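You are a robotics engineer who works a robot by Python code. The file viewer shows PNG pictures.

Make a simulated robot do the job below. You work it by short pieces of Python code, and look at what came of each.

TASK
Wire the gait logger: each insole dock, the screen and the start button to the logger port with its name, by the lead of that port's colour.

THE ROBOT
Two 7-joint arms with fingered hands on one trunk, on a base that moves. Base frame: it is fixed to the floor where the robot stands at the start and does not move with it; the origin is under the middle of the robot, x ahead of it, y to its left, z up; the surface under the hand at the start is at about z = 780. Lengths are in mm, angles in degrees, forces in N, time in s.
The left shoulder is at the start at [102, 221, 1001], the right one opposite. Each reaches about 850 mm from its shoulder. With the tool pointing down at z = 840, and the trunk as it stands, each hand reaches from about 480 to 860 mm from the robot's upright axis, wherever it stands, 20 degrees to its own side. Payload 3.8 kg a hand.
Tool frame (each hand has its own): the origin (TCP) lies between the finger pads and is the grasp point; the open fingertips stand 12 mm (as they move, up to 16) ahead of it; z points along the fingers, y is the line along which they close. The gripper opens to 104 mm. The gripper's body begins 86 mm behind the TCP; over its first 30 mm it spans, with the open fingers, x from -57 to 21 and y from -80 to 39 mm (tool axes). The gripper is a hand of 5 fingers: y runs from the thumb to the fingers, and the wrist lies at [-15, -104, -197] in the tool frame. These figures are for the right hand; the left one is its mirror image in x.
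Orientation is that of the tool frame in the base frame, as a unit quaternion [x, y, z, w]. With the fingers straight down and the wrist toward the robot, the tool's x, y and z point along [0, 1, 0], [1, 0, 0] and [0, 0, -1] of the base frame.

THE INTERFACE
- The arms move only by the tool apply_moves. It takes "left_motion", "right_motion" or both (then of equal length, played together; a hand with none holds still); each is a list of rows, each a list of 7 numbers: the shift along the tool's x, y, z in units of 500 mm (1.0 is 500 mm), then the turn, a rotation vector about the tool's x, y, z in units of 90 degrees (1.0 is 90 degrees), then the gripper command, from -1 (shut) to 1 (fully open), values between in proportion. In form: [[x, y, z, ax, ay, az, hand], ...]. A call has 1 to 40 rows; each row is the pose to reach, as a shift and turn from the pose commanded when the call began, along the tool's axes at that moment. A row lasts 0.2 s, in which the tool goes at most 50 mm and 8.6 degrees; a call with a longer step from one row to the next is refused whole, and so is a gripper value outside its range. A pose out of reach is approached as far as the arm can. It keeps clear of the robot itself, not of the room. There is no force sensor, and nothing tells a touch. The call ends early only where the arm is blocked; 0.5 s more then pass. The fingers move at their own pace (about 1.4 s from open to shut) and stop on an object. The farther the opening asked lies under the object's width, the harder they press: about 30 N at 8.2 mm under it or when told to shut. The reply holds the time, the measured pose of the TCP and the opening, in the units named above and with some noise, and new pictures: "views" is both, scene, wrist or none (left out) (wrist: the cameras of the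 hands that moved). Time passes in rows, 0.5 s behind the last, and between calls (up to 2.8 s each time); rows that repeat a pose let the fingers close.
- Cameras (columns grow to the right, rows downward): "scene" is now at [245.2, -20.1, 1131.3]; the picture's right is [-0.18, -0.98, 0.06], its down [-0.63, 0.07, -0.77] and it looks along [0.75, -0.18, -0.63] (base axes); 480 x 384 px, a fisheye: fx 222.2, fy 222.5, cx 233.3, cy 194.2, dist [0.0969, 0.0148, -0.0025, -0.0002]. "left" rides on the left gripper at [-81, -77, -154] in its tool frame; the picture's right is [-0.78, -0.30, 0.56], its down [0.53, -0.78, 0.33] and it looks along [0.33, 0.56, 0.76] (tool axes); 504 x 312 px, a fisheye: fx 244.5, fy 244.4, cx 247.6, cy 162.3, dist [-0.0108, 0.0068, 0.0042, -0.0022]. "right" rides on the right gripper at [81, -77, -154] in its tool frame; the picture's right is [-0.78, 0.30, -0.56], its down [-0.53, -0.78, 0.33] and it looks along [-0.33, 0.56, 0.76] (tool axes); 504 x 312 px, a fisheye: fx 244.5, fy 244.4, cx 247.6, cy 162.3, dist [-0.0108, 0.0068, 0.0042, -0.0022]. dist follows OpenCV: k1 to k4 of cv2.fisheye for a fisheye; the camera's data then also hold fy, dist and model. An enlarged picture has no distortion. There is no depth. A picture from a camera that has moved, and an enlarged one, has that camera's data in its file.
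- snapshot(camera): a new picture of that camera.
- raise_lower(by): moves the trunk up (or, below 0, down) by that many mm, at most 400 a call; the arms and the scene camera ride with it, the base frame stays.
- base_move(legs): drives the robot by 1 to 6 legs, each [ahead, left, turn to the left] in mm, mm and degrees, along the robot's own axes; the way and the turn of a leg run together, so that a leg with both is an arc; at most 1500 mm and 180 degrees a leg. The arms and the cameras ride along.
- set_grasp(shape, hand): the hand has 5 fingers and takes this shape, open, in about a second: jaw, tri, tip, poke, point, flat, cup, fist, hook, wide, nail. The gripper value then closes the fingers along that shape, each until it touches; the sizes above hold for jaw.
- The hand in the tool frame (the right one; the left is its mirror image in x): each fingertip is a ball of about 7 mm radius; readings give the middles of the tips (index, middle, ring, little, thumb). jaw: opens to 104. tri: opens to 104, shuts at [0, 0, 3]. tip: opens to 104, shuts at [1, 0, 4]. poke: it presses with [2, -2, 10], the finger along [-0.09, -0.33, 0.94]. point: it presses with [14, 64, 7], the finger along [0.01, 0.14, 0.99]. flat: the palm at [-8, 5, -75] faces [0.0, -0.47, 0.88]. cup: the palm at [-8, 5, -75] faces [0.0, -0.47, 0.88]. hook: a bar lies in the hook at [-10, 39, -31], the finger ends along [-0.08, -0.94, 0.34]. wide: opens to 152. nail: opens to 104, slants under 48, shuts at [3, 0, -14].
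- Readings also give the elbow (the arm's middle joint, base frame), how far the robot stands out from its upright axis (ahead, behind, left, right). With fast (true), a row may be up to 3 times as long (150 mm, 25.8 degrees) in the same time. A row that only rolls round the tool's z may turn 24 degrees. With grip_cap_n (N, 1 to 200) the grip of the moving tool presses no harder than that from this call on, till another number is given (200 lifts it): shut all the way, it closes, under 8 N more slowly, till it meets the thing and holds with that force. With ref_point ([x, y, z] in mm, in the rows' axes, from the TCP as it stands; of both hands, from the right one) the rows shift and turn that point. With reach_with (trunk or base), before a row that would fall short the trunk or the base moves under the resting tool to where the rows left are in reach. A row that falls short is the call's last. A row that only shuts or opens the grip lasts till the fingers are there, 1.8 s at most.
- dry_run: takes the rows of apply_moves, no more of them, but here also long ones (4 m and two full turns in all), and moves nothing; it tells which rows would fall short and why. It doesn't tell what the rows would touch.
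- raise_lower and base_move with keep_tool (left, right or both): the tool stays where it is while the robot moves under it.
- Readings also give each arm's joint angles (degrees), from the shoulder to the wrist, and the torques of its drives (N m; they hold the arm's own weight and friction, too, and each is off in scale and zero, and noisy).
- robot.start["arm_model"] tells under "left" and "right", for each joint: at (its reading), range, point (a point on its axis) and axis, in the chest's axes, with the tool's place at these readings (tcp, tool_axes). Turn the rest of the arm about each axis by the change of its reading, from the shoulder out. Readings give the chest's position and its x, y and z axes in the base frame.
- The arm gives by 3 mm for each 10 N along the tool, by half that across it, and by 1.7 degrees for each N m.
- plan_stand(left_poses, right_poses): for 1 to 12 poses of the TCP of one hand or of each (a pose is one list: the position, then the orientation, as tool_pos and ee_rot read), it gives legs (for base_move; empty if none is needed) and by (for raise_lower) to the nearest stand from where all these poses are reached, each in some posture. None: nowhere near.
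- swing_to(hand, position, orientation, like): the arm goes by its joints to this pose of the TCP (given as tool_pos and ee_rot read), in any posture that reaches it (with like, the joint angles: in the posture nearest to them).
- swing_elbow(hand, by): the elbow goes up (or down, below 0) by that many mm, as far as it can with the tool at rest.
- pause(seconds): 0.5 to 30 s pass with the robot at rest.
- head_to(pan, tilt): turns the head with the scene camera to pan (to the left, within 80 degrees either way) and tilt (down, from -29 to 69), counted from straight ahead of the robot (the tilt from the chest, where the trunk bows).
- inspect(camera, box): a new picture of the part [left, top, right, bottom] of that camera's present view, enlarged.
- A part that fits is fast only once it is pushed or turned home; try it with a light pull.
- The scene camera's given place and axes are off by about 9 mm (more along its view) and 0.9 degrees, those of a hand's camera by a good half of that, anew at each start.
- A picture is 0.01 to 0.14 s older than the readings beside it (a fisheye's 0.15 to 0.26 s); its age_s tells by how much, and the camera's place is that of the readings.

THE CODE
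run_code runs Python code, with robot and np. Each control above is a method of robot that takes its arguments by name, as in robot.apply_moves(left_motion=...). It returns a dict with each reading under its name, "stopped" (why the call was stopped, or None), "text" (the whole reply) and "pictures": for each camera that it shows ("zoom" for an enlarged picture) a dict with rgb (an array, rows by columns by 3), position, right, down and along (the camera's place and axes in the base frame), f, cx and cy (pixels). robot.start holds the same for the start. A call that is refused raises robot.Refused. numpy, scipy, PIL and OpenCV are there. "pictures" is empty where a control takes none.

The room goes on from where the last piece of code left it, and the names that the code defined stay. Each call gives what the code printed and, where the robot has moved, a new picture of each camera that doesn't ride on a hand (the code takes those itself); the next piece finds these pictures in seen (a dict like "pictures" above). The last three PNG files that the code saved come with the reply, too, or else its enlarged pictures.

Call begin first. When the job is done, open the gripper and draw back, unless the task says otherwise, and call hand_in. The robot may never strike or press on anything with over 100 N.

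Request:
begin()

```text
The code runs in /workdir/runs/start0.
clock: 0.0
left_tool_pos: [496.3, 136.5, 1065.5]
left_ee_rot: [0.707, 0.707, 0.0, 0.0]
left_opening: 103.7
left_shape: jaw
left_fingertips: [[-6.3, 58.3, 2.5], [11.2, 59.0, 3.6], [28.0, 59.7, -0.2], [43.8, 57.0, -19.0], [0.2, -59.8, 1.7]]
left_joint angles: [116.7, 41.3, -50.2, 112.0, 75.7, -115.2, 59.9]
left_joint torques: [13.9, -1.6, 7.09, -1.47, -0.78, 0.47, 0.07]
left_elbow: [331.3, 398.6, 1049.7]
right_tool_pos: [449.4, -282.7, 1104.2]
right_ee_rot: [0.707, 0.707, -0.001, 0.0]
right_opening: 103.4
right_shape: jaw
right_fingertips: [[5.5, 57.7, 3.3], [-10.7, 59.3, 3.5], [-27.9, 59.2, -0.4], [-42.7, 57.5, -19.1], [0.1, -58.4, 1.3]]
right_joint angles: [27.4, 118.7, 34.0, 112.6, 114.0, -82.5, 36.2]
right_joint torques: [7.02, 7.38, 6.98, -4.15, -0.63, 0.46, 0.01]
right_elbow: [102.2, -467.9, 1159.2]
trunk travel left (down, up): [-100.0, 356.0]
robot x, y, heading: [-0.5, 1.8, -0.1]
stands out: [573.0, 316.0, 474.0, 548.0]
chest position: [64.0, -1.0, 1014.5]
chest axes: [[0.9459, 0.0, -0.3246], [0.0, 1.0, 0.0], [0.3246, 0.0, 0.9459]]
head pan, tilt: [-11.0, 20.8]
at 0 s; pictures: scene
```

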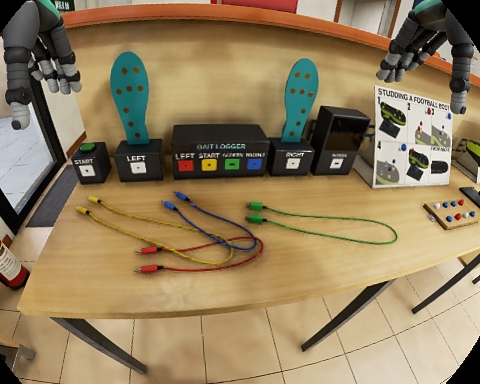

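```python
import numpy as np, cv2
from PIL import Image
print(robot.start.keys())
print(robot.start['arm_model'])
print({k:v for k,v in robot.start['pictures']['scene'].items() if k!='rgb'})
for i,b in enumerate([[60,120,220,220],[160,110,380,200],[60,170,280,290]]):
    r=robot.inspect(camera='scene',box=b)
    z=r['pictures']['zoom']; print(z['rgb'].shape,{k:v for k,v in z.items() if k!='rgb'})
    Image.fromarray(z['rgb']).save(f'z{i}.png')
```

```text
dict_keys(['stopped', 'text', 'clock', 'left_tool_pos', 'left_ee_rot', 'left_opening', 'left_shape', 'left_fingertips', 'left_joint angles', 'left_joint torques', 'left_elbow', 'right_tool_pos', 'right_ee_rot', 'right_opening', 'right_shape', 'right_fingertips', 'right_joint angles', 'right_joint torques', 'right_elbow', 'trunk travel left (down, up)', 'robot x, y, heading', 'stands out', 'chest position', 'chest axes', 'head pan, tilt', 'pictures', 'arm_model'])
{'left': {'at': [116.66, 41.29, -50.24, 112.0, 75.66, -115.17, 59.87], 'range': [[-66.0, 170.0], [-23.0, 147.0], [-147.0, 147.0], [2.0, 144.0], [-164.0, 164.0], [-115.0, 115.0], [-172.0, 172.0]], 'point': [[39.6, 152.1, 0.2], [39.6, 221.1, 0.2], [98.4, 278.9, 29.7], [240.6, 396.8, 122.3], [250.6, 326.3, 204.9], [228.8, 151.7, 342.0], [274.4, 151.7, 311.2]], 'axis': [[0.0, -1.0, 0.0], [-0.449, 0.0, 0.8935], [-0.6714, -0.6599, -0.3373], [0.7223, -0.4806, -0.4973], [0.0975, 0.7827, -0.6147], [-0.4844, -0.5022, -0.7163], [-0.8283, -0.0001, 0.5603]], 'slides': [False, False, False, False, False, False, False], 'tcp': [391.6, 136.7, 189.3], 'tool_axes': [[-0.0002, 1.0, -0.0001], [0.9459, 0.0002, 0.3244], [0.3244, 0.0, -0.9459]]}, 'right': {'at': [27.39, 118.73, 34.04, 112.62, 114.01, -82.54, 36.23], 'range': [[-66.0, 170.0], [-23.0, 147.0], [-147.0, 147.0], [2.0, 144.0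], [-164.0, 164.0], [-115.0, 115.0], [-172.0, 172.0]], 'point': [[39.6, -152.0, 0.2], [39.6, -221.1, 0.2], [20.2, -297.9, 37.6], [-9.9, -469.2, 149.0], [48.2, -428.6, 231.9], [172.1, -298.0, 363.5], [217.6, -298.0, 332.7]], 'axis': [[0.0, -1.0, 0.0], [-0.8878, 0.0, -0.4603], [-0.2212, -0.8769, 0.4267], [-0.8314, 0.3983, 0.3874], [0.5556, 0.5857, 0.5902], [0.3308, -0.8069, 0.4893], [0.8285, 0.0, -0.56]], 'slides': [False, False, False, False, False, False, False], 'tcp': [334.9, -283.0, 210.8], 'tool_axes': [[0.0002, 1.0, 0.0004], [0.9458, -0.0004, 0.3246], [0.3246, 0.0003, -0.9458]]}}
{'position': array([ 245.2,  -20.1, 1131.3]), 'right': array([-0.1806, -0.9816,  0.062 ]), 'down': array([-0.6335,  0.0679, -0.7708]), 'along': array([ 0.7524, -0.1785, -0.6341]), 'f': 222.2, 'cx': 233.3, 'cy': 194.2, 'fy': 222.5, 'dist': array([ 0.0969,  0.0148, -0.0025, -0.0002]), 'model': 'fisheye', 'age_s': 0.228}
(480, 480, 3) {'position': array([ 245.2,  -20.1, 1131.3]), 'right': array([-0.1806, -0.9816,  0.062 ]), 'down': array([-0.6335,  0.0679, -0.7708]), 'along': array([ 0.7524, -0.1785, -0.6341]), 'f': 546.7, 'cx': 512.6, 'cy': 312.3, 'age_s': 0.228}
(480, 480, 3) {'position': array([ 245.2,  -20.1, 1131.3]), 'right': array([-0.1806, -0.9816,  0.062 ]), 'down': array([-0.6335,  0.0679, -0.7708]), 'along': array([ 0.7524, -0.1785, -0.6341]), 'f': 430.6, 'cx': 150.9, 'cy': 327.8, 'age_s': 0.228}
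(480, 480, 3) {'position': array([ 245.2,  -20.1, 1131.3]), 'right': array([-0.1806, -0.9816,  0.062 ]), 'down': array([-0.6335,  0.0679, -0.7708]), 'along': array([ 0.7524, -0.1785, -0.6341]), 'f': 406.6, 'cx': 389.4, 'cy': 158.2, 'age_s': 0.228}
at 0 s; pictures: z0.png, z1.png, z2.png
```

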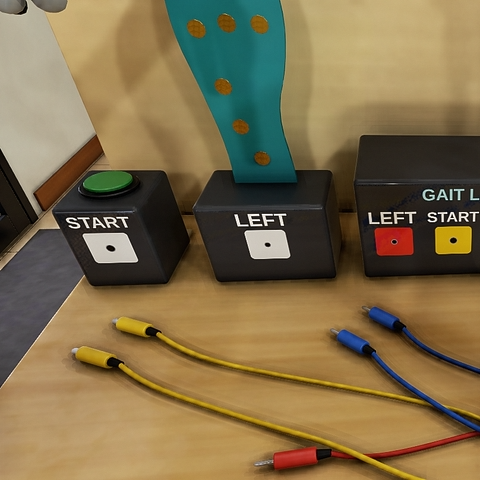

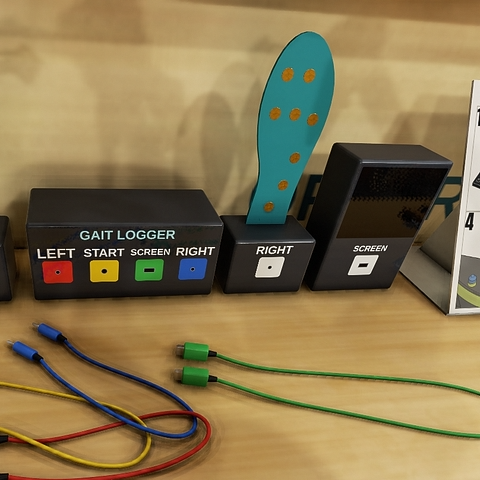

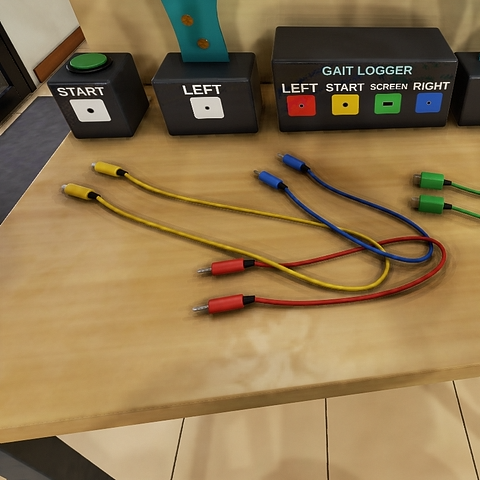

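```python
from scipy.spatial.transform import Rotation as Rot
np.set_printoptions(precision=2,suppress=True,linewidth=160)
def ray(p,u,v):
    x=(u-p['cx'])/p['f']; y=(v-p['cy'])/p.get('fy',p['f'])
    if p.get('model')=='fisheye':
        k=p['dist']; td=np.hypot(x,y); t=td
        for _ in range(30):
            t=t-(t*(1+k[0]*t**2+k[1]*t**4+k[2]*t**6+k[3]*t**8)-td)/(1+3*k[0]*t**2+5*k[1]*t**4+7*k[2]*t**6+9*k[3]*t**8)
        s=np.sin(t)/max(td,1e-9); d=np.array([x*s,y*s,np.cos(t)])
    else: d=np.array([x,y,1.])
    d=d[0]*np.array(p['right'])+d[1]*np.array(p['down'])+d[2]*np.array(p['along'])
    return np.array(p['position'],float),d/np.linalg.norm(d)
def proj(p,X):
    D=np.array(X,float)-p['position']; c=np.array([D@p['right'],D@p['down'],D@p['along']])
    if p.get('model')=='fisheye':
        k=p['dist']; r=np.hypot(c[0],c[1]); t=np.arctan2(r,c[2]); td=t*(1+k[0]*t**2+k[1]*t**4+k[2]*t**6+k[3]*t**8)
        x,y=c[0]/max(r,1e-9)*td,c[1]/max(r,1e-9)*td
    else: x,y=c[0]/c[2],c[1]/c[2]
    return np.array([p['cx']+p['f']*x,p['cy']+p.get('fy',p['f'])*y])
def onz(p,u,v,z=780):
    o,d=ray(p,u,v); return o+d*(z-o[2])/d[2]
def onx(p,u,v,x):
    o,d=ray(p,u,v); return o+d*(x-o[0])/d[0]
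def tri(obs):
    A=np.zeros((3,3));b=np.zeros(3)
    R=[ray(*o) for o in obs]
    for o,d in R:
        M=np.eye(3)-np.outer(d,d);A+=M;b+=M@o
    X=np.linalg.solve(A,b)
    return X,[np.linalg.norm(np.cross(X-o,d)) for o,d in R]
def zoom(cam,box,name=None,scale=1):
    z=robot.inspect(camera=cam,box=[int(round(b)) for b in box])['pictures']['zoom']
    if name: save(z,name,scale)
    return z
def save(z,name,scale=1):
    im=Image.fromarray(z['rgb'])
    if scale!=1: im=im.resize((int(im.width*scale),int(im.height*scale)),Image.LANCZOS)
    im.save(name+'.png')
s0=robot.start['pictures']['scene']
for n,(u,v) in dict(y1=(95,200),y2=(83,211),r1=(148,250),r2=(148,269),b1=(181,196),b2=(169,205),g1=(255,206),g2=(255,219),logL=(174,178),logR=(267,176),startL=(80,184),startR=(105,183),leftL=(120,182),leftR=(163,180),rightL=(270,176),rightR=(309,175),scrL=(314,175),scrR=(349,175),tabL=(20,314),tabR=(420,268)).items():
    print(n,onz(s0,u,v))
za=zoom('scene',[170,135,270,185],'z0',2)
zb=zoom('scene',[125,220,205,300],'z1',2)
zc=zoom('scene',[220,175,300,245],'z2',2)
```

```text
y1 [676.57 229.11 780.  ]
y2 [638.55 249.17 780.  ]
r1 [513.28  75.96 780.  ]
r2 [470.29  72.74 780.  ]
b1 [668.92  10.01 780.  ]
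b2 [639.1  38.3 780. ]
g1 [ 613.3  -162.42  780.  ]
g2 [ 571.58 -151.52  780.  ]
logL [747.16  29.15 780.  ]
logR [ 731.64 -229.21  780.  ]
startL [751.22 297.43 780.  ]
startR [746.52 221.1  780.  ]
leftL [745.9  177.93 780.  ]
leftR [741.17  58.7  780.  ]
rightL [ 730.91 -238.03  780.  ]
rightR [ 726.66 -361.8   780.  ]
scrL [ 725.51 -378.61  780.  ]
scrR [ 717.43 -506.59  780.  ]
tabL [385.64 301.75 780.  ]
tabR [ 366.22 -484.19  780.  ]
at 0 s; pictures: z0.png, z1.png, z2.png
```

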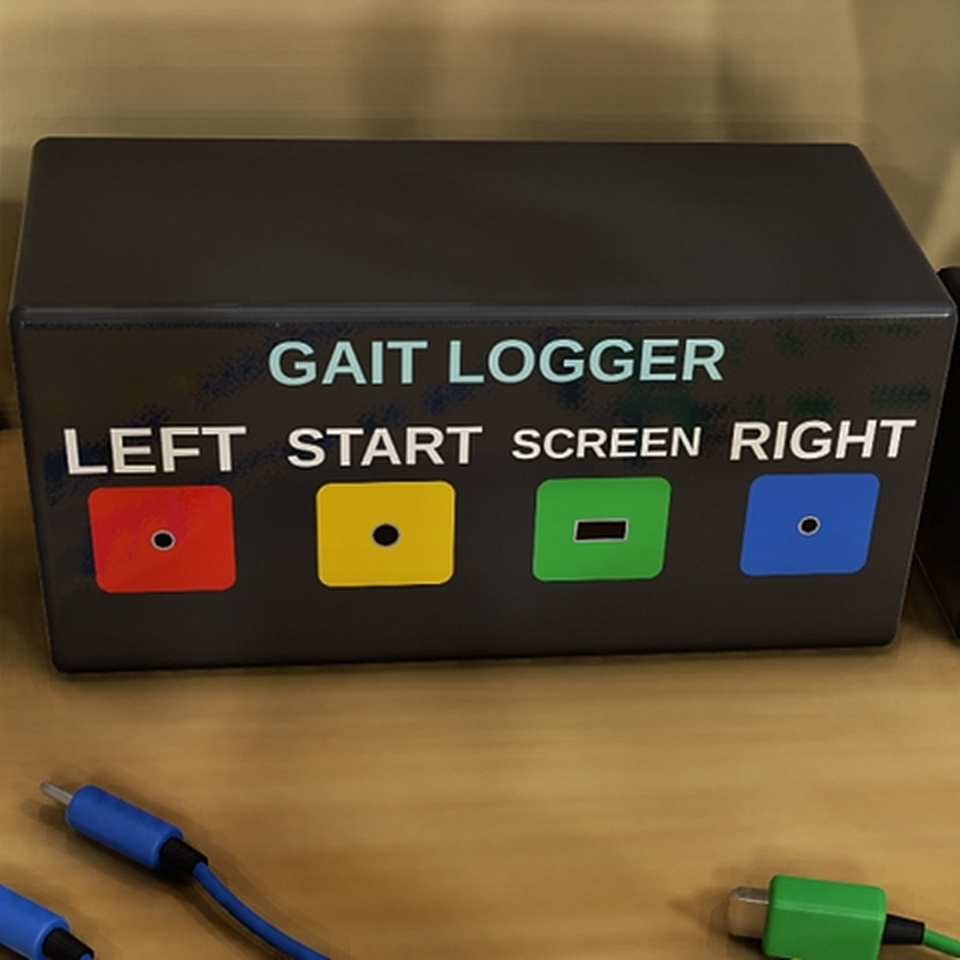

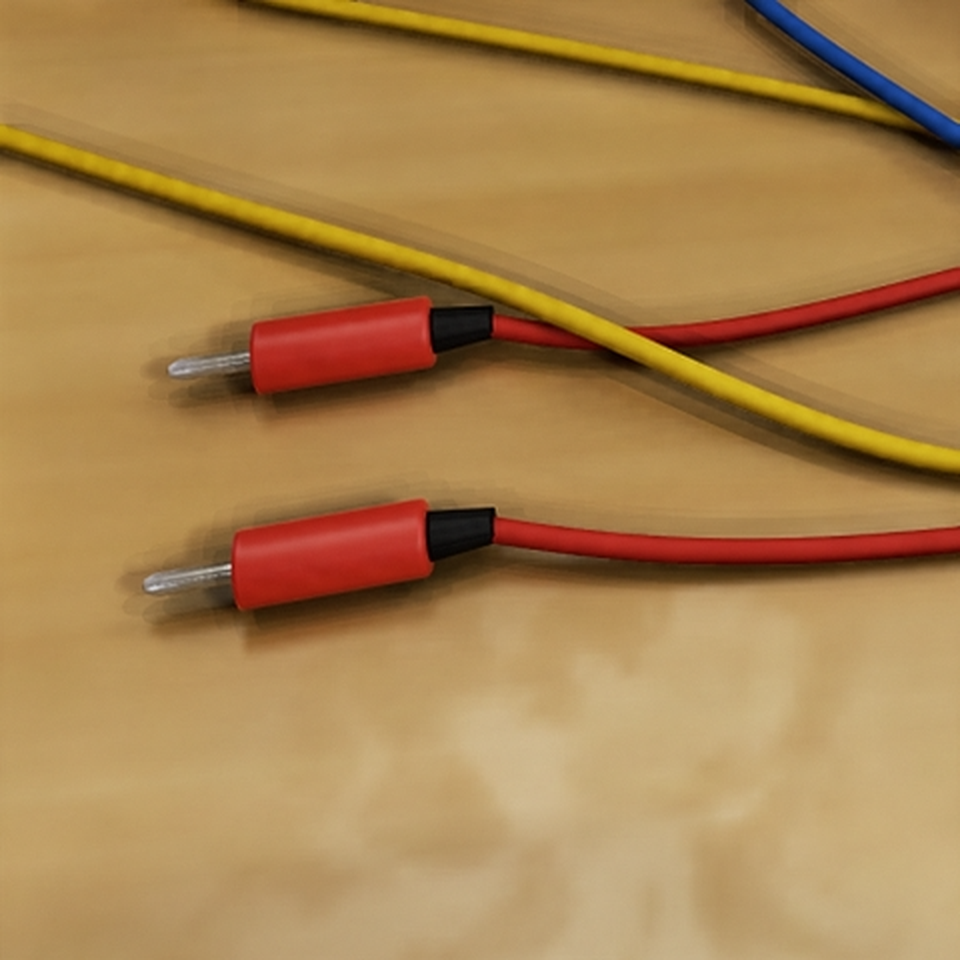

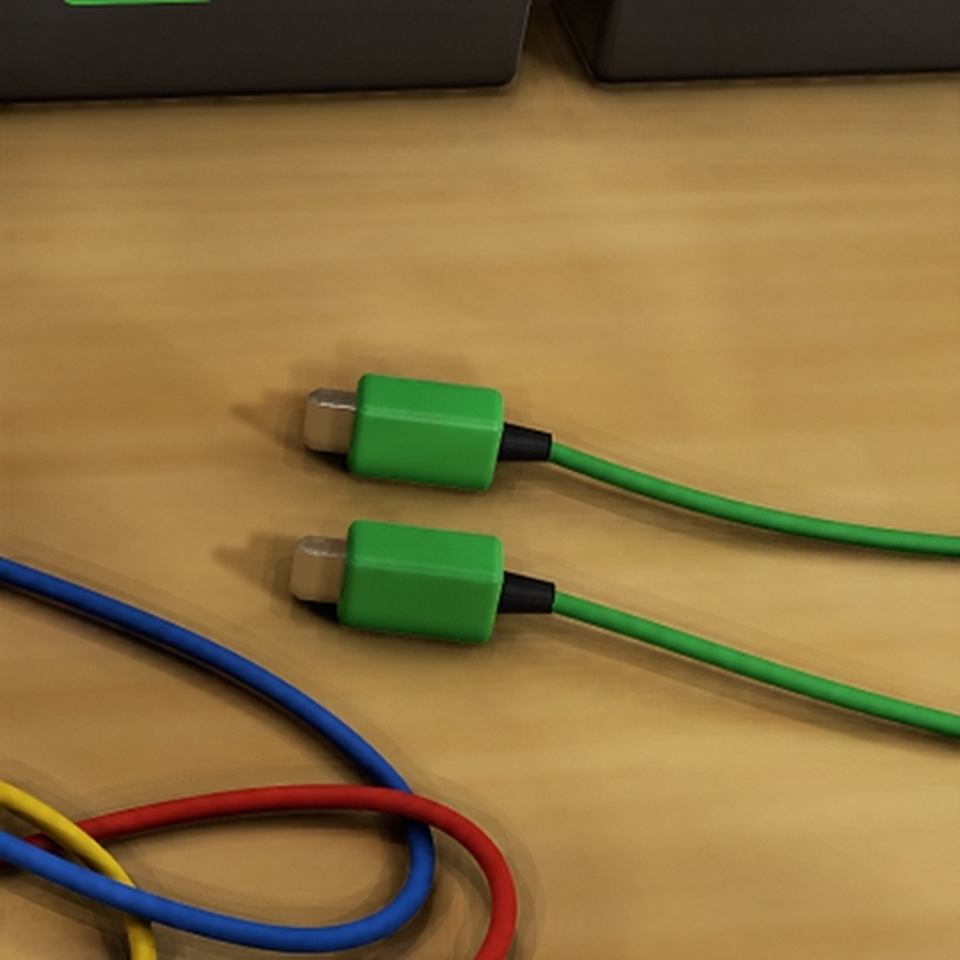

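```python
import time
for sh in ['tri','tip','nail','jaw']:
    r=robot.set_grasp(shape=sh,hand='right')
    print(sh,'open',r['right_opening'],r['right_fingertips'])
    for g in [-0.4,-0.75,-1]:
        r=robot.apply_moves(right_motion=[[0,0,0,0,0,0,g]])
        print('   ',g,r['right_opening'],r['right_fingertips'])
        if g==-0.75 and sh!='jaw':
            p=robot.snapshot(camera='right')['pictures']['right']; save(p,'h_'+sh,2)
print(r['text'])
```

```text
tri open 102.1 [[8.7, 57.9, 2.6], [-9.2, 58.4, 4.1], [-24.6, -8.1, -50.0], [-37.6, -7.7, -55.5], [0.1, -58.4, 1.3]]
    -0.4 31.6 [[9.1, 22.0, 3.8], [-8.2, 21.7, 3.1], [-24.9, -6.7, -55.8], [-35.8, -8.9, -61.9], [-0.4, -22.2, 2.1]]
    -0.75 12.3 [[9.1, 12.2, 3.7], [-9.5, 12.8, 3.2], [-24.9, -6.7, -55.8], [-36.5, -8.0, -62.4], [0.1, -13.8, 2.8]]
    -1 0.0 [[7.3, 3.8, 4.4], [-7.5, 4.4, 2.7], [-25.2, -6.6, -56.8], [-36.6, -8.4, -64.1], [0.2, -1.3, 1.8]]
tip open 95.0 [[1.9, 53.1, 4.0], [-8.8, -5.5, -44.6], [-25.4, -7.4, -56.0], [-36.5, -7.7, -63.5], [-1.2, -53.7, 3.7]]
    -0.4 29.2 [[-0.4, 21.9, 4.3], [-7.8, -4.3, -47.2], [-25.4, -7.4, -56.0], [-36.0, -8.3, -62.5], [0.0, -22.9, 3.3]]
    -0.75 9.6 [[0.7, 12.4, 4.3], [-9.1, -4.0, -46.3], [-25.4, -7.4, -56.0], [-37.3, -8.0, -62.1], [0.5, -12.6, 3.1]]
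    -1 0.1 [[2.5, 4.3, 4.3], [-8.4, -4.0, -48.7], [-24.6, -7.0, -57.3], [-35.6, -8.5, -63.2], [-0.1, -3.7, 2.7]]
nail open 96.1 [[-0.4, 51.9, 4.1], [-9.5, -4.2, -47.5], [-24.6, -7.0, -57.3], [-35.6, -8.5, -63.2], [0.2, -54.7, 3.4]]
    -0.4 31.0 [[1.7, 22.0, -13.4], [-9.5, -4.2, -47.5], [-25.1, -7.1, -54.8], [-35.9, -8.6, -61.1], [1.0, -24.1, -15.7]]
    -0.75 12.7 [[2.6, 13.0, -13.5], [-9.5, -4.2, -47.5], [-25.2, -7.0, -56.0], [-36.2, -7.8, -62.2], [1.9, -14.3, -15.4]]
    -1 0.0 [[5.2, 2.8, -14.0], [-9.5, -4.2, -47.5], [-25.2, -7.0, -56.0], [-36.4, -8.0, -62.5], [1.9, -7.5, -15.2]]
jaw open 97.2 [[6.0, 53.7, 3.6], [-10.6, 56.4, 4.4], [-26.4, 54.1, 2.4], [-42.1, 46.3, -14.9], [0.3, -55.4, 3.0]]
    -0.4 30.1 [[6.5, 22.4, 3.9], [-11.7, 22.3, 3.6], [-26.3, 23.4, -0.2], [-42.7, 26.3, -12.2], [-0.6, -22.2, 2.7]]
    -0.75 12.5 [[6.2, 8.6, 2.9], [-10.8, 11.7, 3.1], [-27.9, 13.9, -0.1], [-42.2, 16.2, -11.6], [0.7, -6.0, 0.7]]
    -1 0.0 [[6.7, 4.9, 3.5], [-10.8, 3.4, 2.8], [-27.2, 4.3, -0.3], [-43.3, 5.3, -12.1], [-0.9, 0.1, 0.7]]
clock: 21.9
left_tool_pos: [496.3, 136.5, 1065.5]
left_ee_rot: [0.707, 0.707, 0.0, 0.0]
left_opening: 103.7
left_shape: jaw
left_fingertips: [[-6.3, 58.3, 2.5], [11.2, 59.0, 3.6], [28.0, 59.7, -0.2], [43.8, 57.0, -19.0], [0.2, -59.8, 1.7]]
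left_joint angles: [116.7, 41.3, -50.2, 112.0, 75.7, -115.2, 59.9]
left_joint torques: [13.62, -1.7, 7.12, -1.41, -0.77, 0.45, 0.05]
left_elbow: [331.3, 398.6, 1049.7]
right_tool_pos: [449.3, -282.7, 1104.3]
right_ee_rot: [0.707, 0.707, -0.001, 0.0]
right_opening: 0.0
right_shape: jaw
right_fingertips: [[6.7, 4.9, 3.5], [-10.8, 3.4, 2.8], [-27.2, 4.3, -0.3], [-43.3, 5.3, -12.1], [-0.9, 0.1, 0.7]]
right_joint angles: [27.4, 118.7, 34.0, 112.6, 114.0, -82.5, 36.2]
right_joint torques: [6.85, 7.23, 6.67, -4.26, -0.62, 0.45, 0.03]
right_elbow: [102.2, -467.9, 1159.2]
right joints allow a turn about the tool's z of: [80.0, -120.0]
trunk travel left (down, up): [-100.0, 356.0]
robot x, y, heading: [-0.5, 1.8, -0.1]
stands out: [573.0, 316.0, 474.0, 548.0]
chest position: [64.0, -1.0, 1014.5]
chest axes: [[0.9459, 0.0, -0.3245], [0.0, 1.0, 0.0], [0.3245, 0.0, 0.9459]]
head pan, tilt: [-11.0, 20.8]
at 22 s; pictures: scene, h_tri.png, h_tip.png, h_nail.png
```

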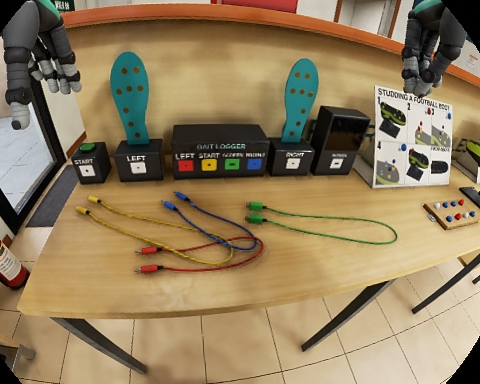

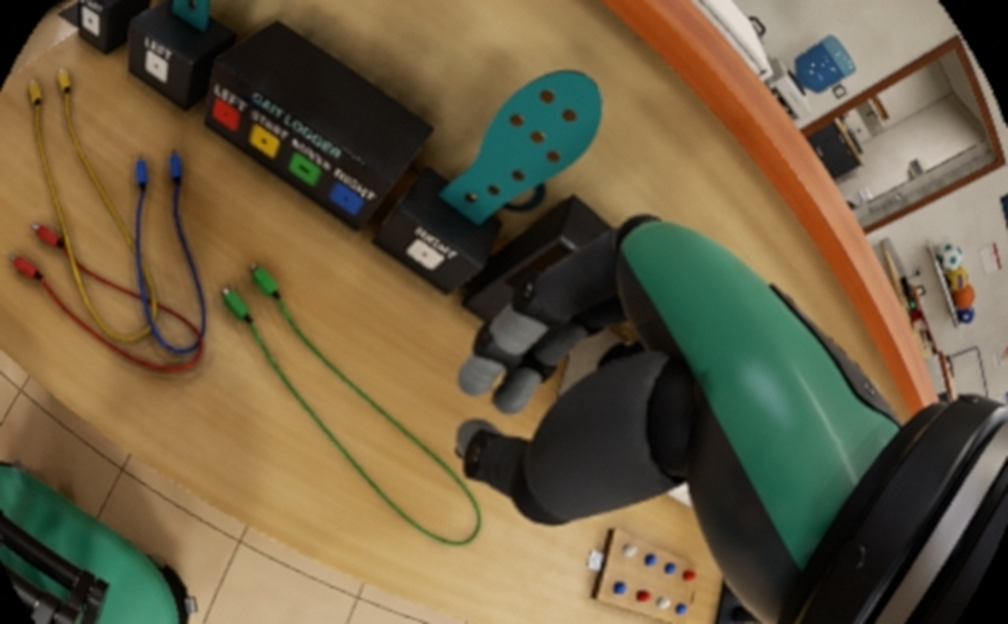

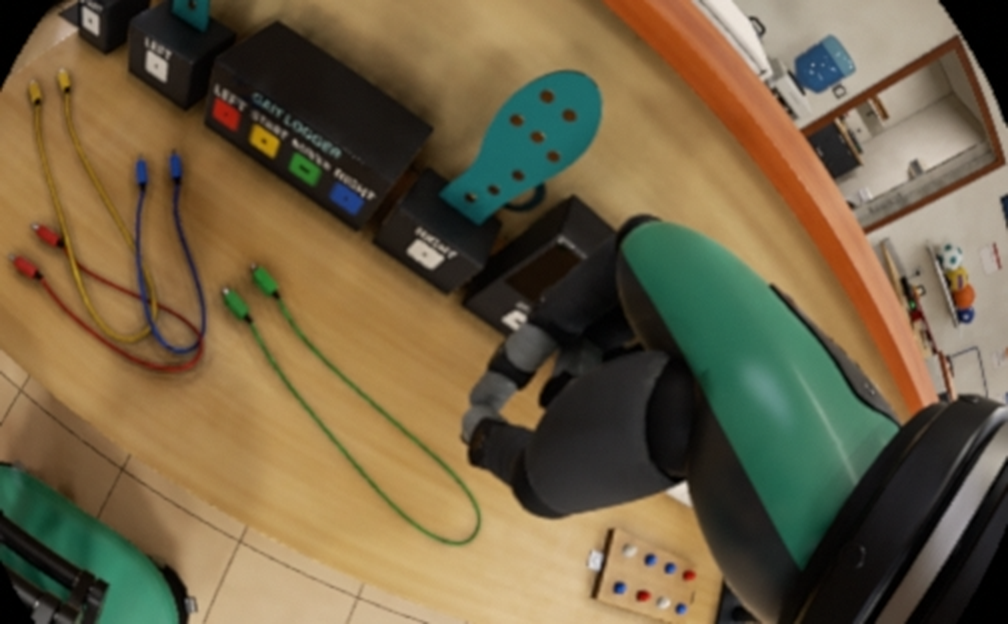

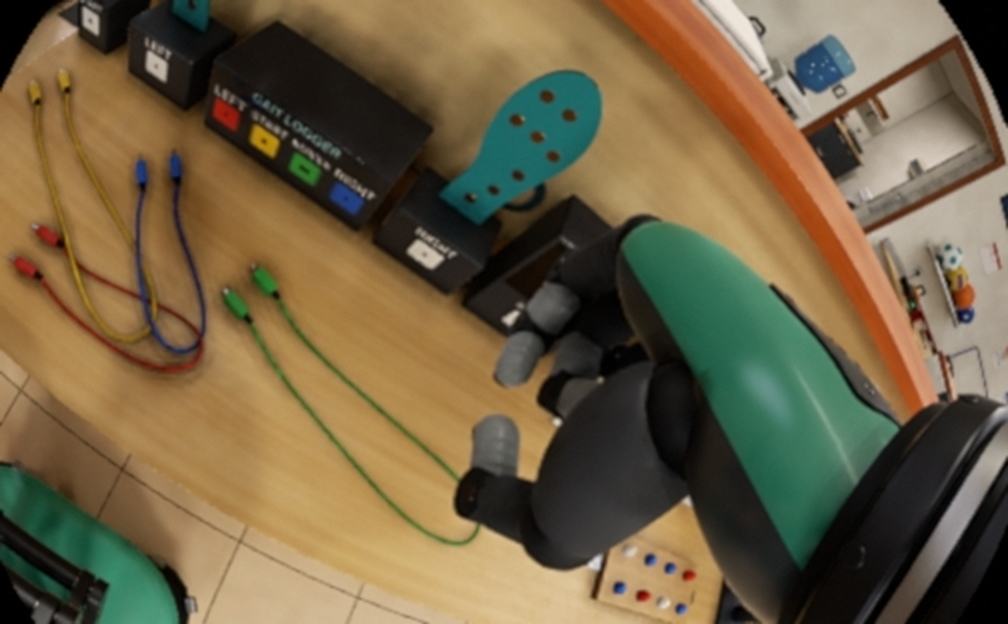

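```python
ST=dict(r)
GR={'left':1.0,'right':-1.0}
def upd(r):
    for k,v in r.items():
        if k not in('pictures',): ST[k]=v
    if r.get('stopped'): print('STOPPED:',r['stopped'])
    return r
def pose(h):
    return np.array(ST[h+'_tool_pos'],float),Rot.from_quat(ST[h+'_ee_rot']).as_matrix()
def g_of(mm): return float(np.clip(mm/52-1,-1,1))
def rows_for(dp,rv,g,step=25,astep=5,hold=0):
    n=max(1,int(np.ceil(np.linalg.norm(dp)/step)),int(np.ceil(np.degrees(np.linalg.norm(rv))/astep)))
    rows=[list(dp*(i/n)/500)+list(rv*(i/n)/(np.pi/2))+[g] for i in range(1,n+1)]
    return [[float(x) for x in r] for r in rows+[rows[-1]]*hold]
def move(h,p=None,R=None,g=None,step=25,astep=5,hold=0,**kw):
    if g is not None: GR[h]=g
    p0,R0=pose(h)
    if p is None: p=p0
    if R is None: R=R0
    dp=R0.T@(np.array(p,float)-p0); rv=Rot.from_matrix(R0.T@R).as_rotvec()
    rows=rows_for(dp,rv,GR[h],step,astep,hold)
    if len(rows)>40:
        f=36/len(rows)
        r=upd(robot.apply_moves(**{h+'_motion':rows_for(dp*f,rv*f,GR[h],step,astep)},**kw))
        if r.get('stopped'): return r
        return move(h,p,R,None,step,astep,hold,**kw)
    return upd(robot.apply_moves(**{h+'_motion':rows},**kw))
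def rel(h,d=(0,0,0),rv=(0,0,0),g=None,step=25,astep=5,hold=0,**kw):
    if g is not None: GR[h]=g
    p0,R0=pose(h)
    return upd(robot.apply_moves(**{h+'_motion':rows_for(R0.T@np.array(d,float),R0.T@np.radians(np.array(rv,float)),GR[h],step,astep,hold)},**kw))
def grip(h,mm,hold=2,**kw):
    return rel(h,g=g_of(mm),hold=hold,**kw)
def show(h):
    p,R=pose(h); print(h,p,'x',R[:,0],'y',R[:,1],'z',R[:,2],'open',ST[h+'_opening'],'q',ST[h+'_joint angles'],'elb',ST[h+'_elbow'])
def Rz(a): return Rot.from_euler('z',a,degrees=True).as_matrix()
def Ry(a): return Rot.from_euler('y',a,degrees=True).as_matrix()
def Rx(a): return Rot.from_euler('x',a,degrees=True).as_matrix()
RD=np.array([[0,1,0],[1,0,0],[0,0,-1.]]).T
def Rplug(az,tilt,roll=0):
    # right hand; plug axis at azimuth az, hand leaning back by tilt, roll about plug axis
    return Rz(az)@Rx(roll)@Ry(-tilt)@np.diag([1.,-1,-1])
AM=robot.start['arm_model']
def fk(h,q,full=False):
    m=AM[h]; T=np.eye(4); pts=[]
    for i in range(7):
        a=np.array(m['axis'][i]);a/=np.linalg.norm(a);pt=np.array(m['point'][i])
        pts.append((T@np.r_[pt,1])[:3])
        Ri=Rot.from_rotvec(a*np.radians(q[i]-m['at'][i])).as_matrix()
        Ti=np.eye(4);Ti[:3,:3]=Ri;Ti[:3,3]=pt-Ri@pt;T=T@Ti
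    p=(T@np.r_[m['tcp'],1])[:3];R=T[:3,:3]@np.array(m['tool_axes']).T
    return (p,R,pts) if full else (p,R)
def chest(): return np.array(ST['chest position']),np.array(ST['chest axes']).T
from scipy.optimize import least_squares
def ik(h,p,R,ch=None,n=12,q0=None,seed=0):
    cp,cR=ch or chest(); pc=cR.T@(np.array(p)-cp);Rc=cR.T@R
    rg=np.array(AM[h]['range']);mid=rg.mean(1);hw=(rg[:,1]-rg[:,0])/2
    rs=np.random.RandomState(seed);out=[]
    def f(q,w):
        a,b=fk(h,q); return np.r_[a-pc,200*Rot.from_matrix(b@Rc.T).as_rotvec(),w*((q-mid)/hw)**3]
    for k in range(n):
        s=np.clip(q0,rg[:,0]+1,rg[:,1]-1) if (q0 is not None and k==0) else mid+hw*rs.uniform(-.8,.8,7)
        o=least_squares(f,s,bounds=(rg[:,0],rg[:,1]),args=(1.0,),max_nfev=60)
        e=np.linalg.norm(o.fun[:6])
        if e<2:
            mg=np.min(np.minimum(o.x-rg[:,0],rg[:,1]-o.x))
            if not any(np.abs(o.x-x[1]).max()<15 for x in out):
                out.append((mg,o.x,cp+cR@fk(h,o.x,True)[2][3]))
    return sorted(out,key=lambda x:-x[0])
cp,cR=chest();a,b=fk('right',ST['right_joint angles']);print(cp+cR@a,cR@b)
t=time.time()
for y in [250,0,-200,-440]:
    for tilt in [15,30]:
        o=ik('right',[700,y,820],Rplug(0,tilt),n=6)
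        print(y,tilt,[(round(m),np.round(q),np.round(e)) for m,q,e in o[:2]])
print(time.time()-t)
```

```text
[ 449.39 -284.17 1105.19] [[ 0.  1.  0.]
 [ 1. -0.  0.]
 [ 0.  0. -1.]]
250 15 []
250 30 []
0 15 [(0, array([ 109.,  -23.,  -90.,   16.,   52., -103.,  129.]), array([ 359.,  -81., 1004.]))]
0 30 [(9, array([ 107.,   -7.,  -91.,   50.,   46., -106.,  152.]), array([ 387., -156.,  992.])), (2, array([  88.,  -13.,  -54.,   50.,   -1., -113.,  135.]), array([ 369., -133.,  920.]))]
-200 15 [(10, array([ 112.,   23.,  -94.,   68.,   57., -105.,  136.]), array([ 382., -307., 1014.])), (7, array([ 72., -15.,  -2.,  68., 130., 108., -95.]), array([ 345., -144.,  858.]))]
-200 30 [(11, array([ 61., -12.,  -9.,  83., 133., 102., -86.]), array([ 315., -158.,  811.])), (9, array([  63.,   -5.,  -16.,   83.,  -38., -106.,   98.]), array([ 323., -188.,  812.]))]
-440 15 [(25, array([ 113.,   49.,  -95.,   69., -126.,   90.,  -64.]), array([ 317., -421., 1013.])), (19, array([ 73.,   5.,  14.,  69., -41., -96.,  67.]), array([ 354., -253.,  855.]))]
-440 30 [(31, array([ 114.,   58., -100.,   84., -133.,   81.,  -47.]), array([ 282., -453., 1012.])), (26, array([ 61.,   8.,  11.,  84., -31., -89.,  76.]), array([ 318., -267.,  809.]))]
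6.910671234130859
at 22 s; pictures: none, as the robot has not moved
```

```python
upd(robot.set_grasp(shape='tri',hand='right')); GR['right']=g_of(30)
move('left',[520,330,1040],RD); show('left')
r=move('right',[560,-230,930],RD); show('right')
PICS={}
def snap(cam,key=None,name=None,scale=2):
    r=robot.snapshot(camera=cam); upd(r); p=r['pictures'][cam]
    if cam!='scene': p['tp'],p['tR']=pose(cam)
    p['cam']=cam
    if key: PICS[key]=p
    if name: save(p,name,scale)
    return p
def zoomat(cam,X,half=42,name=None,key=None,scale=1.5,p=None):
    p=p or snap(cam); u,v=proj(p,X)
    H,W=p['rgb'].shape[:2]; hy=half*H/W if cam!='scene' else half
    u=np.clip(u,half,W-half);v=np.clip(v,hy,H-hy)
    r=robot.inspect(camera=cam,box=[int(round(b)) for b in (u-half,v-hy,u+half,v+hy)]); upd(r); z=r['pictures']['zoom']
    if cam!='scene': z['tp'],z['tR']=pose(cam)
    z['cam']=cam
    if key: PICS[key]=z
    if name: save(z,name,scale)
    return z
p=snap('right','a0','z0')
z=zoomat('right',[590,-155,788],50,'z1','a1',2); print(z['rgb'].shape,z['f'])
```

```text
left [ 518.8  331.3 1039.9] x [-0.  1. -0.] y [ 1. -0. -0.] z [-0. -0. -1.] open 103.7 q [114.0, 73.2, -54.1, 108.6, 83.4, -97.7, 32.1] elb [208.8, 493.6, 1029.7]
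right [ 561.7 -230.5  929.9] x [0. 1. 0.] y [ 1.  0. -0.] z [-0.  0. -1.] open 30.2 q [-0.8, 130.5, 29.4, 116.6, 96.5, -51.2, 53.3] elb [192.1, -433.5, 1184.8]
(504, 504, 3) 974.8
at 27 s; pictures: scene, z0.png, z1.png
```

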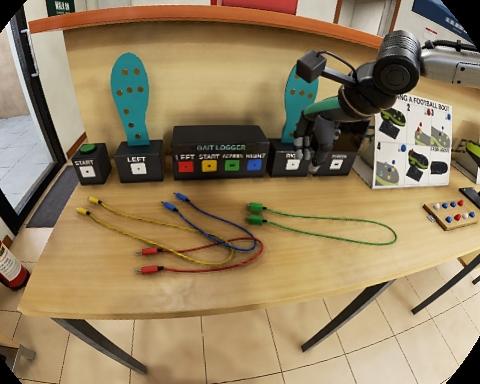

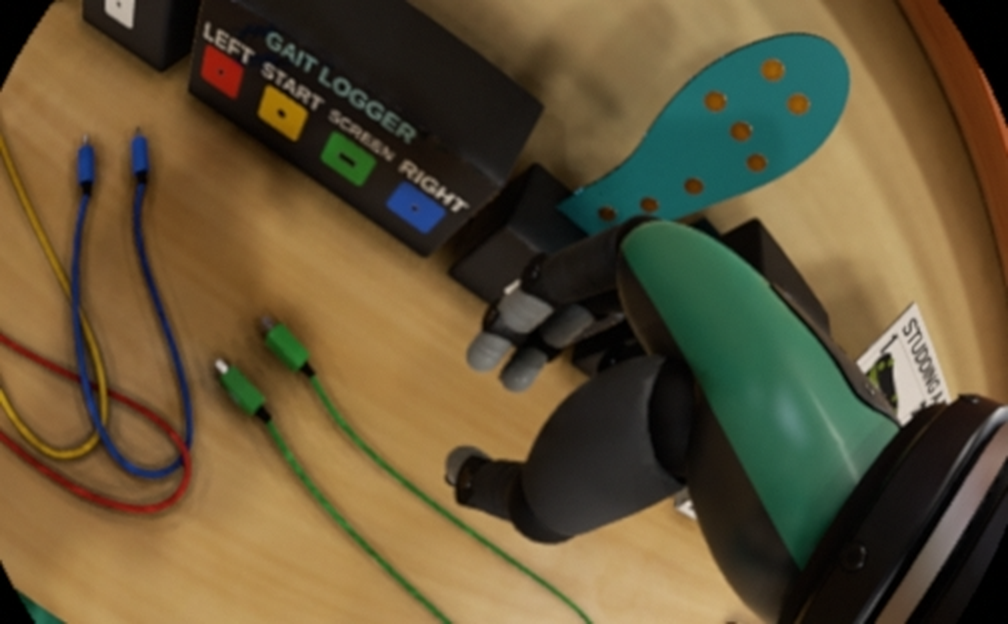

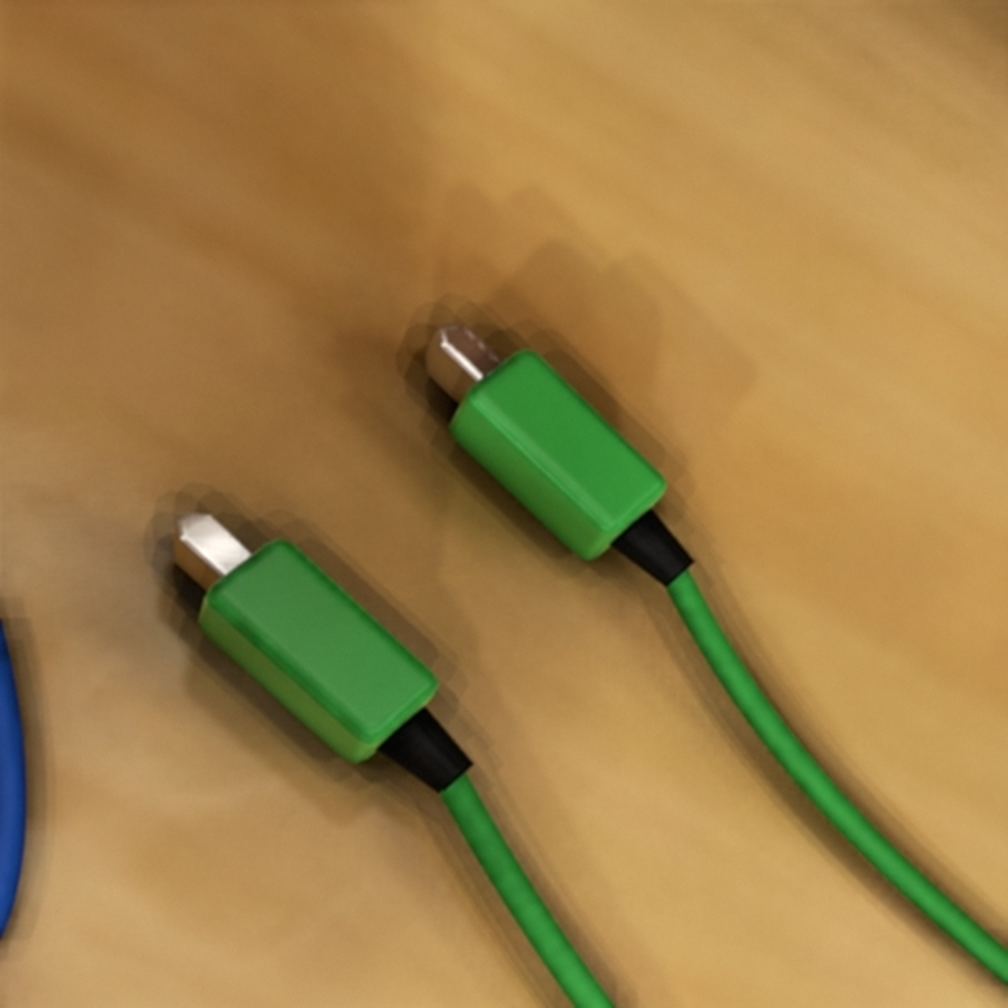

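```python
a0=PICS['a0']
for n,(us,vs),(ur,vr) in [('Lr',(185.5,165),(220,71)),('Ly',(209,165),(281,113)),('Lg',(232,164.5),(347,158)),('Lb',(254.5,164),(415,208))]:
    print(n,tri([(s0,us,vs),(a0,ur/2,vr/2)]))
SK={}
for n,(u,v),x in [('St',(86.5,170.5),748),('Le',(138.5,167.5),743),('Lr',(185.5,165),740),('Ly',(209,165),738),('Lg',(232,164.5),736),('Lb',(254.5,164),734),('Ri',(293,162.5),729),('Sc',(337,163.5),722)]:
    SK[n]=onx(s0,u,v,x); print(n,SK[n])
def sheet(zs,name,cols=4,size=380):
    rows=(len(zs)+cols-1)//cols
    im=Image.new('RGB',(cols*size,rows*size))
    for i,z in enumerate(zs):
        a=z['rgb'] if isinstance(z,dict) else z
        im.paste(Image.fromarray(a).resize((size,size),Image.LANCZOS),((i%cols)*size,(i//cols)*size))
    im.save(name+'.png')
p=snap('right')
zs=[zoomat('right',SK[n],30,p=p) for n in ['Lr','Ly','Lg','Lb']]
print([z['f'] for z in zs])
sheet(zs,'z0',2,504)
```

```text
Lr (array([698.81,  -6.42, 848.8 ]), [np.float64(0.39855887933098116), np.float64(0.39855887933090767)])
Ly (array([698.72, -61.58, 846.51]), [np.float64(0.8734713666453934), np.float64(0.8734713666452466)])
Lg (array([ 698.63, -116.86,  845.74]), [np.float64(1.9990562710082023), np.float64(1.9990562710080637)])
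Lb (array([ 697.44, -173.02,  845.26]), [np.float64(2.465043807739628), np.float64(2.465043807739528)])
St [748.   261.37 823.63]
Le [743.   117.34 823.29]
Lr [740.    -4.95 823.58]
Ly [738.   -65.8  820.96]
Lg [ 736.   -126.55  820.36]
Lb [ 734.   -187.9   820.24]
Ri [ 729.   -298.8   824.12]
Sc [ 722.   -445.07  821.62]
[1186.8, 1488.2, 1755.0, 1880.1]
at 27 s; pictures: z0.png
```

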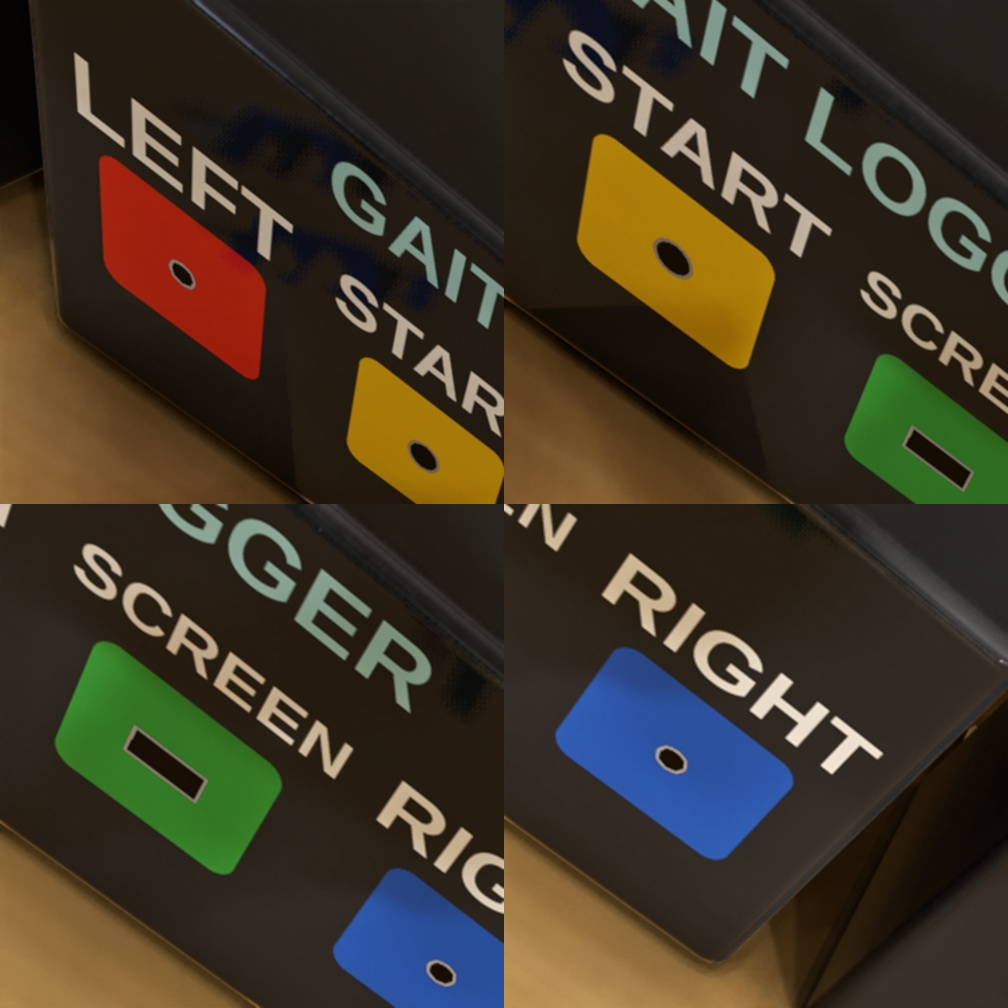

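```python
from scipy import ndimage as ndi
def plate_ok(n,c):
    r,g,b=c
    if n=='Lr': return r>2.2*g
    if n=='Ly': return r>2.2*b and g>1.8*b and r>g
    if n=='Lg': return g>1.4*r and g>1.4*b
    if n=='Lb': return b>1.6*r
    return min(c)>0.55*max(c) and max(c)>90
def find_hole(z,n,X=None,maxd=None):
    X=SK[n] if X is None else X
    im=z['rgb'].astype(float);V=ndi.gaussian_filter(im.max(2),0.7)
    s=z['f']/((np.array(X)-z['position'])@z['along']) # px per mm
    uv=proj(z,X);best=None
    for th in [60,80,45]:
        lab,N=ndi.label(V<th)
        for i,sl in enumerate(ndi.find_objects(lab)):
            m=lab==i+1;a=m.sum()
            if a<3*s*s or a>140*s*s: continue
            if sl[0].start==0 or sl[1].start==0 or sl[0].stop==V.shape[0] or sl[1].stop==V.shape[1]: continue
            d=ndi.distance_transform_edt(~m); ring=(d>1.6*s)&(d<3.2*s)
            if np.percentile(V[ring],4)<max(th,0.6*np.median(V[ring])): continue
            if not plate_ok(n,np.median(im[ring],0)): continue
            rim=(d>0)&(d<0.6*s+1)
            t=(np.median(V[m])+np.percentile(V[rim],70))/2
            mm=ndi.binary_fill_holes((V<t)&(d<0.6*s+1))
            yy,xx=np.nonzero(mm);c=np.array([xx.mean(),yy.mean()])
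            dd=np.linalg.norm(c-uv)
            if maxd and dd>maxd*s: continue
            if best is None or dd<best[0]: best=(dd,c)
        if best: break
    return None if best is None else best[1]
OBS=[]
def survey(cam,names=None,half=36,verbose=True):
    p=snap(cam);H,W=p['rgb'].shape[:2];got=[];zs=[]
    for n in names or SK:
        u,v=proj(p,SK[n])
        if not(25<u<W-25 and 15<v<H-15): continue
        try: z=zoomat(cam,SK[n],half if cam!='scene' else 30,p=p)
        except robot.Refused as e: print(n,e);continue
        c=find_hole(z,n)
        if c is not None:
            OBS.append(dict(cam=cam,n=n,z={k:v for k,v in z.items() if k!='rgb'},uv=c,view=VIEW[0]));got.append(n)
            a=z['rgb'].copy();cv2.circle(a,(int(round(c[0])),int(round(c[1]))),2,(255,0,255),-1);zs.append(a)
    VIEW[0]+=1
    if verbose: print(cam,got)
    return zs
VIEW=[0]
zs=survey('right')+survey('scene')
for P,R in [([560,-100,900],Rz(-25)@RD),([540,-250,880],Rplug(30,30)),([540,-380,860],Rplug(10,40)),([560,-400,930],Rplug(60,10))]:
    p0,R0=pose('right')
    r=move('right',P,R); show('right')
    zs+=survey('right')
sheet(zs,'z0',7,220)
```

```text
right ['Lr', 'Ly', 'Lg', 'Lb', 'Ri']
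scene ['St', 'Le', 'Lr', 'Ly', 'Lg', 'Lb', 'Ri', 'Sc']
right [ 558.6 -101.   901.9] x [ 0.43  0.91 -0.  ] y [ 0.91 -0.43  0.01] z [ 0. -0. -1.] open 30.2 q [-31.2, 147.0, 63.8, 111.8, 82.3, -81.4, 100.1] elb [310.5, -360.5, 1156.9]
right ['Le', 'Lr', 'Ly', 'Lg', 'Lb']
right [ 539.8 -247.8  878.9] x [0.75 0.43 0.5 ] y [ 0.5  -0.86 -0.  ] z [ 0.43  0.25 -0.87] open 30.2 q [-28.6, 110.7, 54.7, 135.4, 57.0, -83.5, 136.4] elb [205.7, -484.9, 1071.1]
right ['Ly', 'Lg', 'Lb', 'Ri', 'Sc']
right [ 541.3 -381.7  857.8] x [0.75 0.13 0.64] y [ 0.18 -0.98 -0.  ] z [ 0.63  0.12 -0.77] open 30.2 q [-27.7, 90.2, 46.9, 134.6, 38.2, -85.2, 140.9] elb [136.0, -513.2, 1001.1]
right ['Lb', 'Ri', 'Sc']
right [ 560.1 -398.9  930.4] x [0.49 0.85 0.17] y [ 0.87 -0.5   0.  ] z [ 0.09  0.15 -0.99] open 30.2 q [-17.2, 96.7, 54.1, 111.1, 75.2, -76.5, 60.6] elb [149.3, -507.1, 1033.8]
right ['Lb', 'Ri', 'Sc']
at 36 s; pictures: scene, z0.png
```

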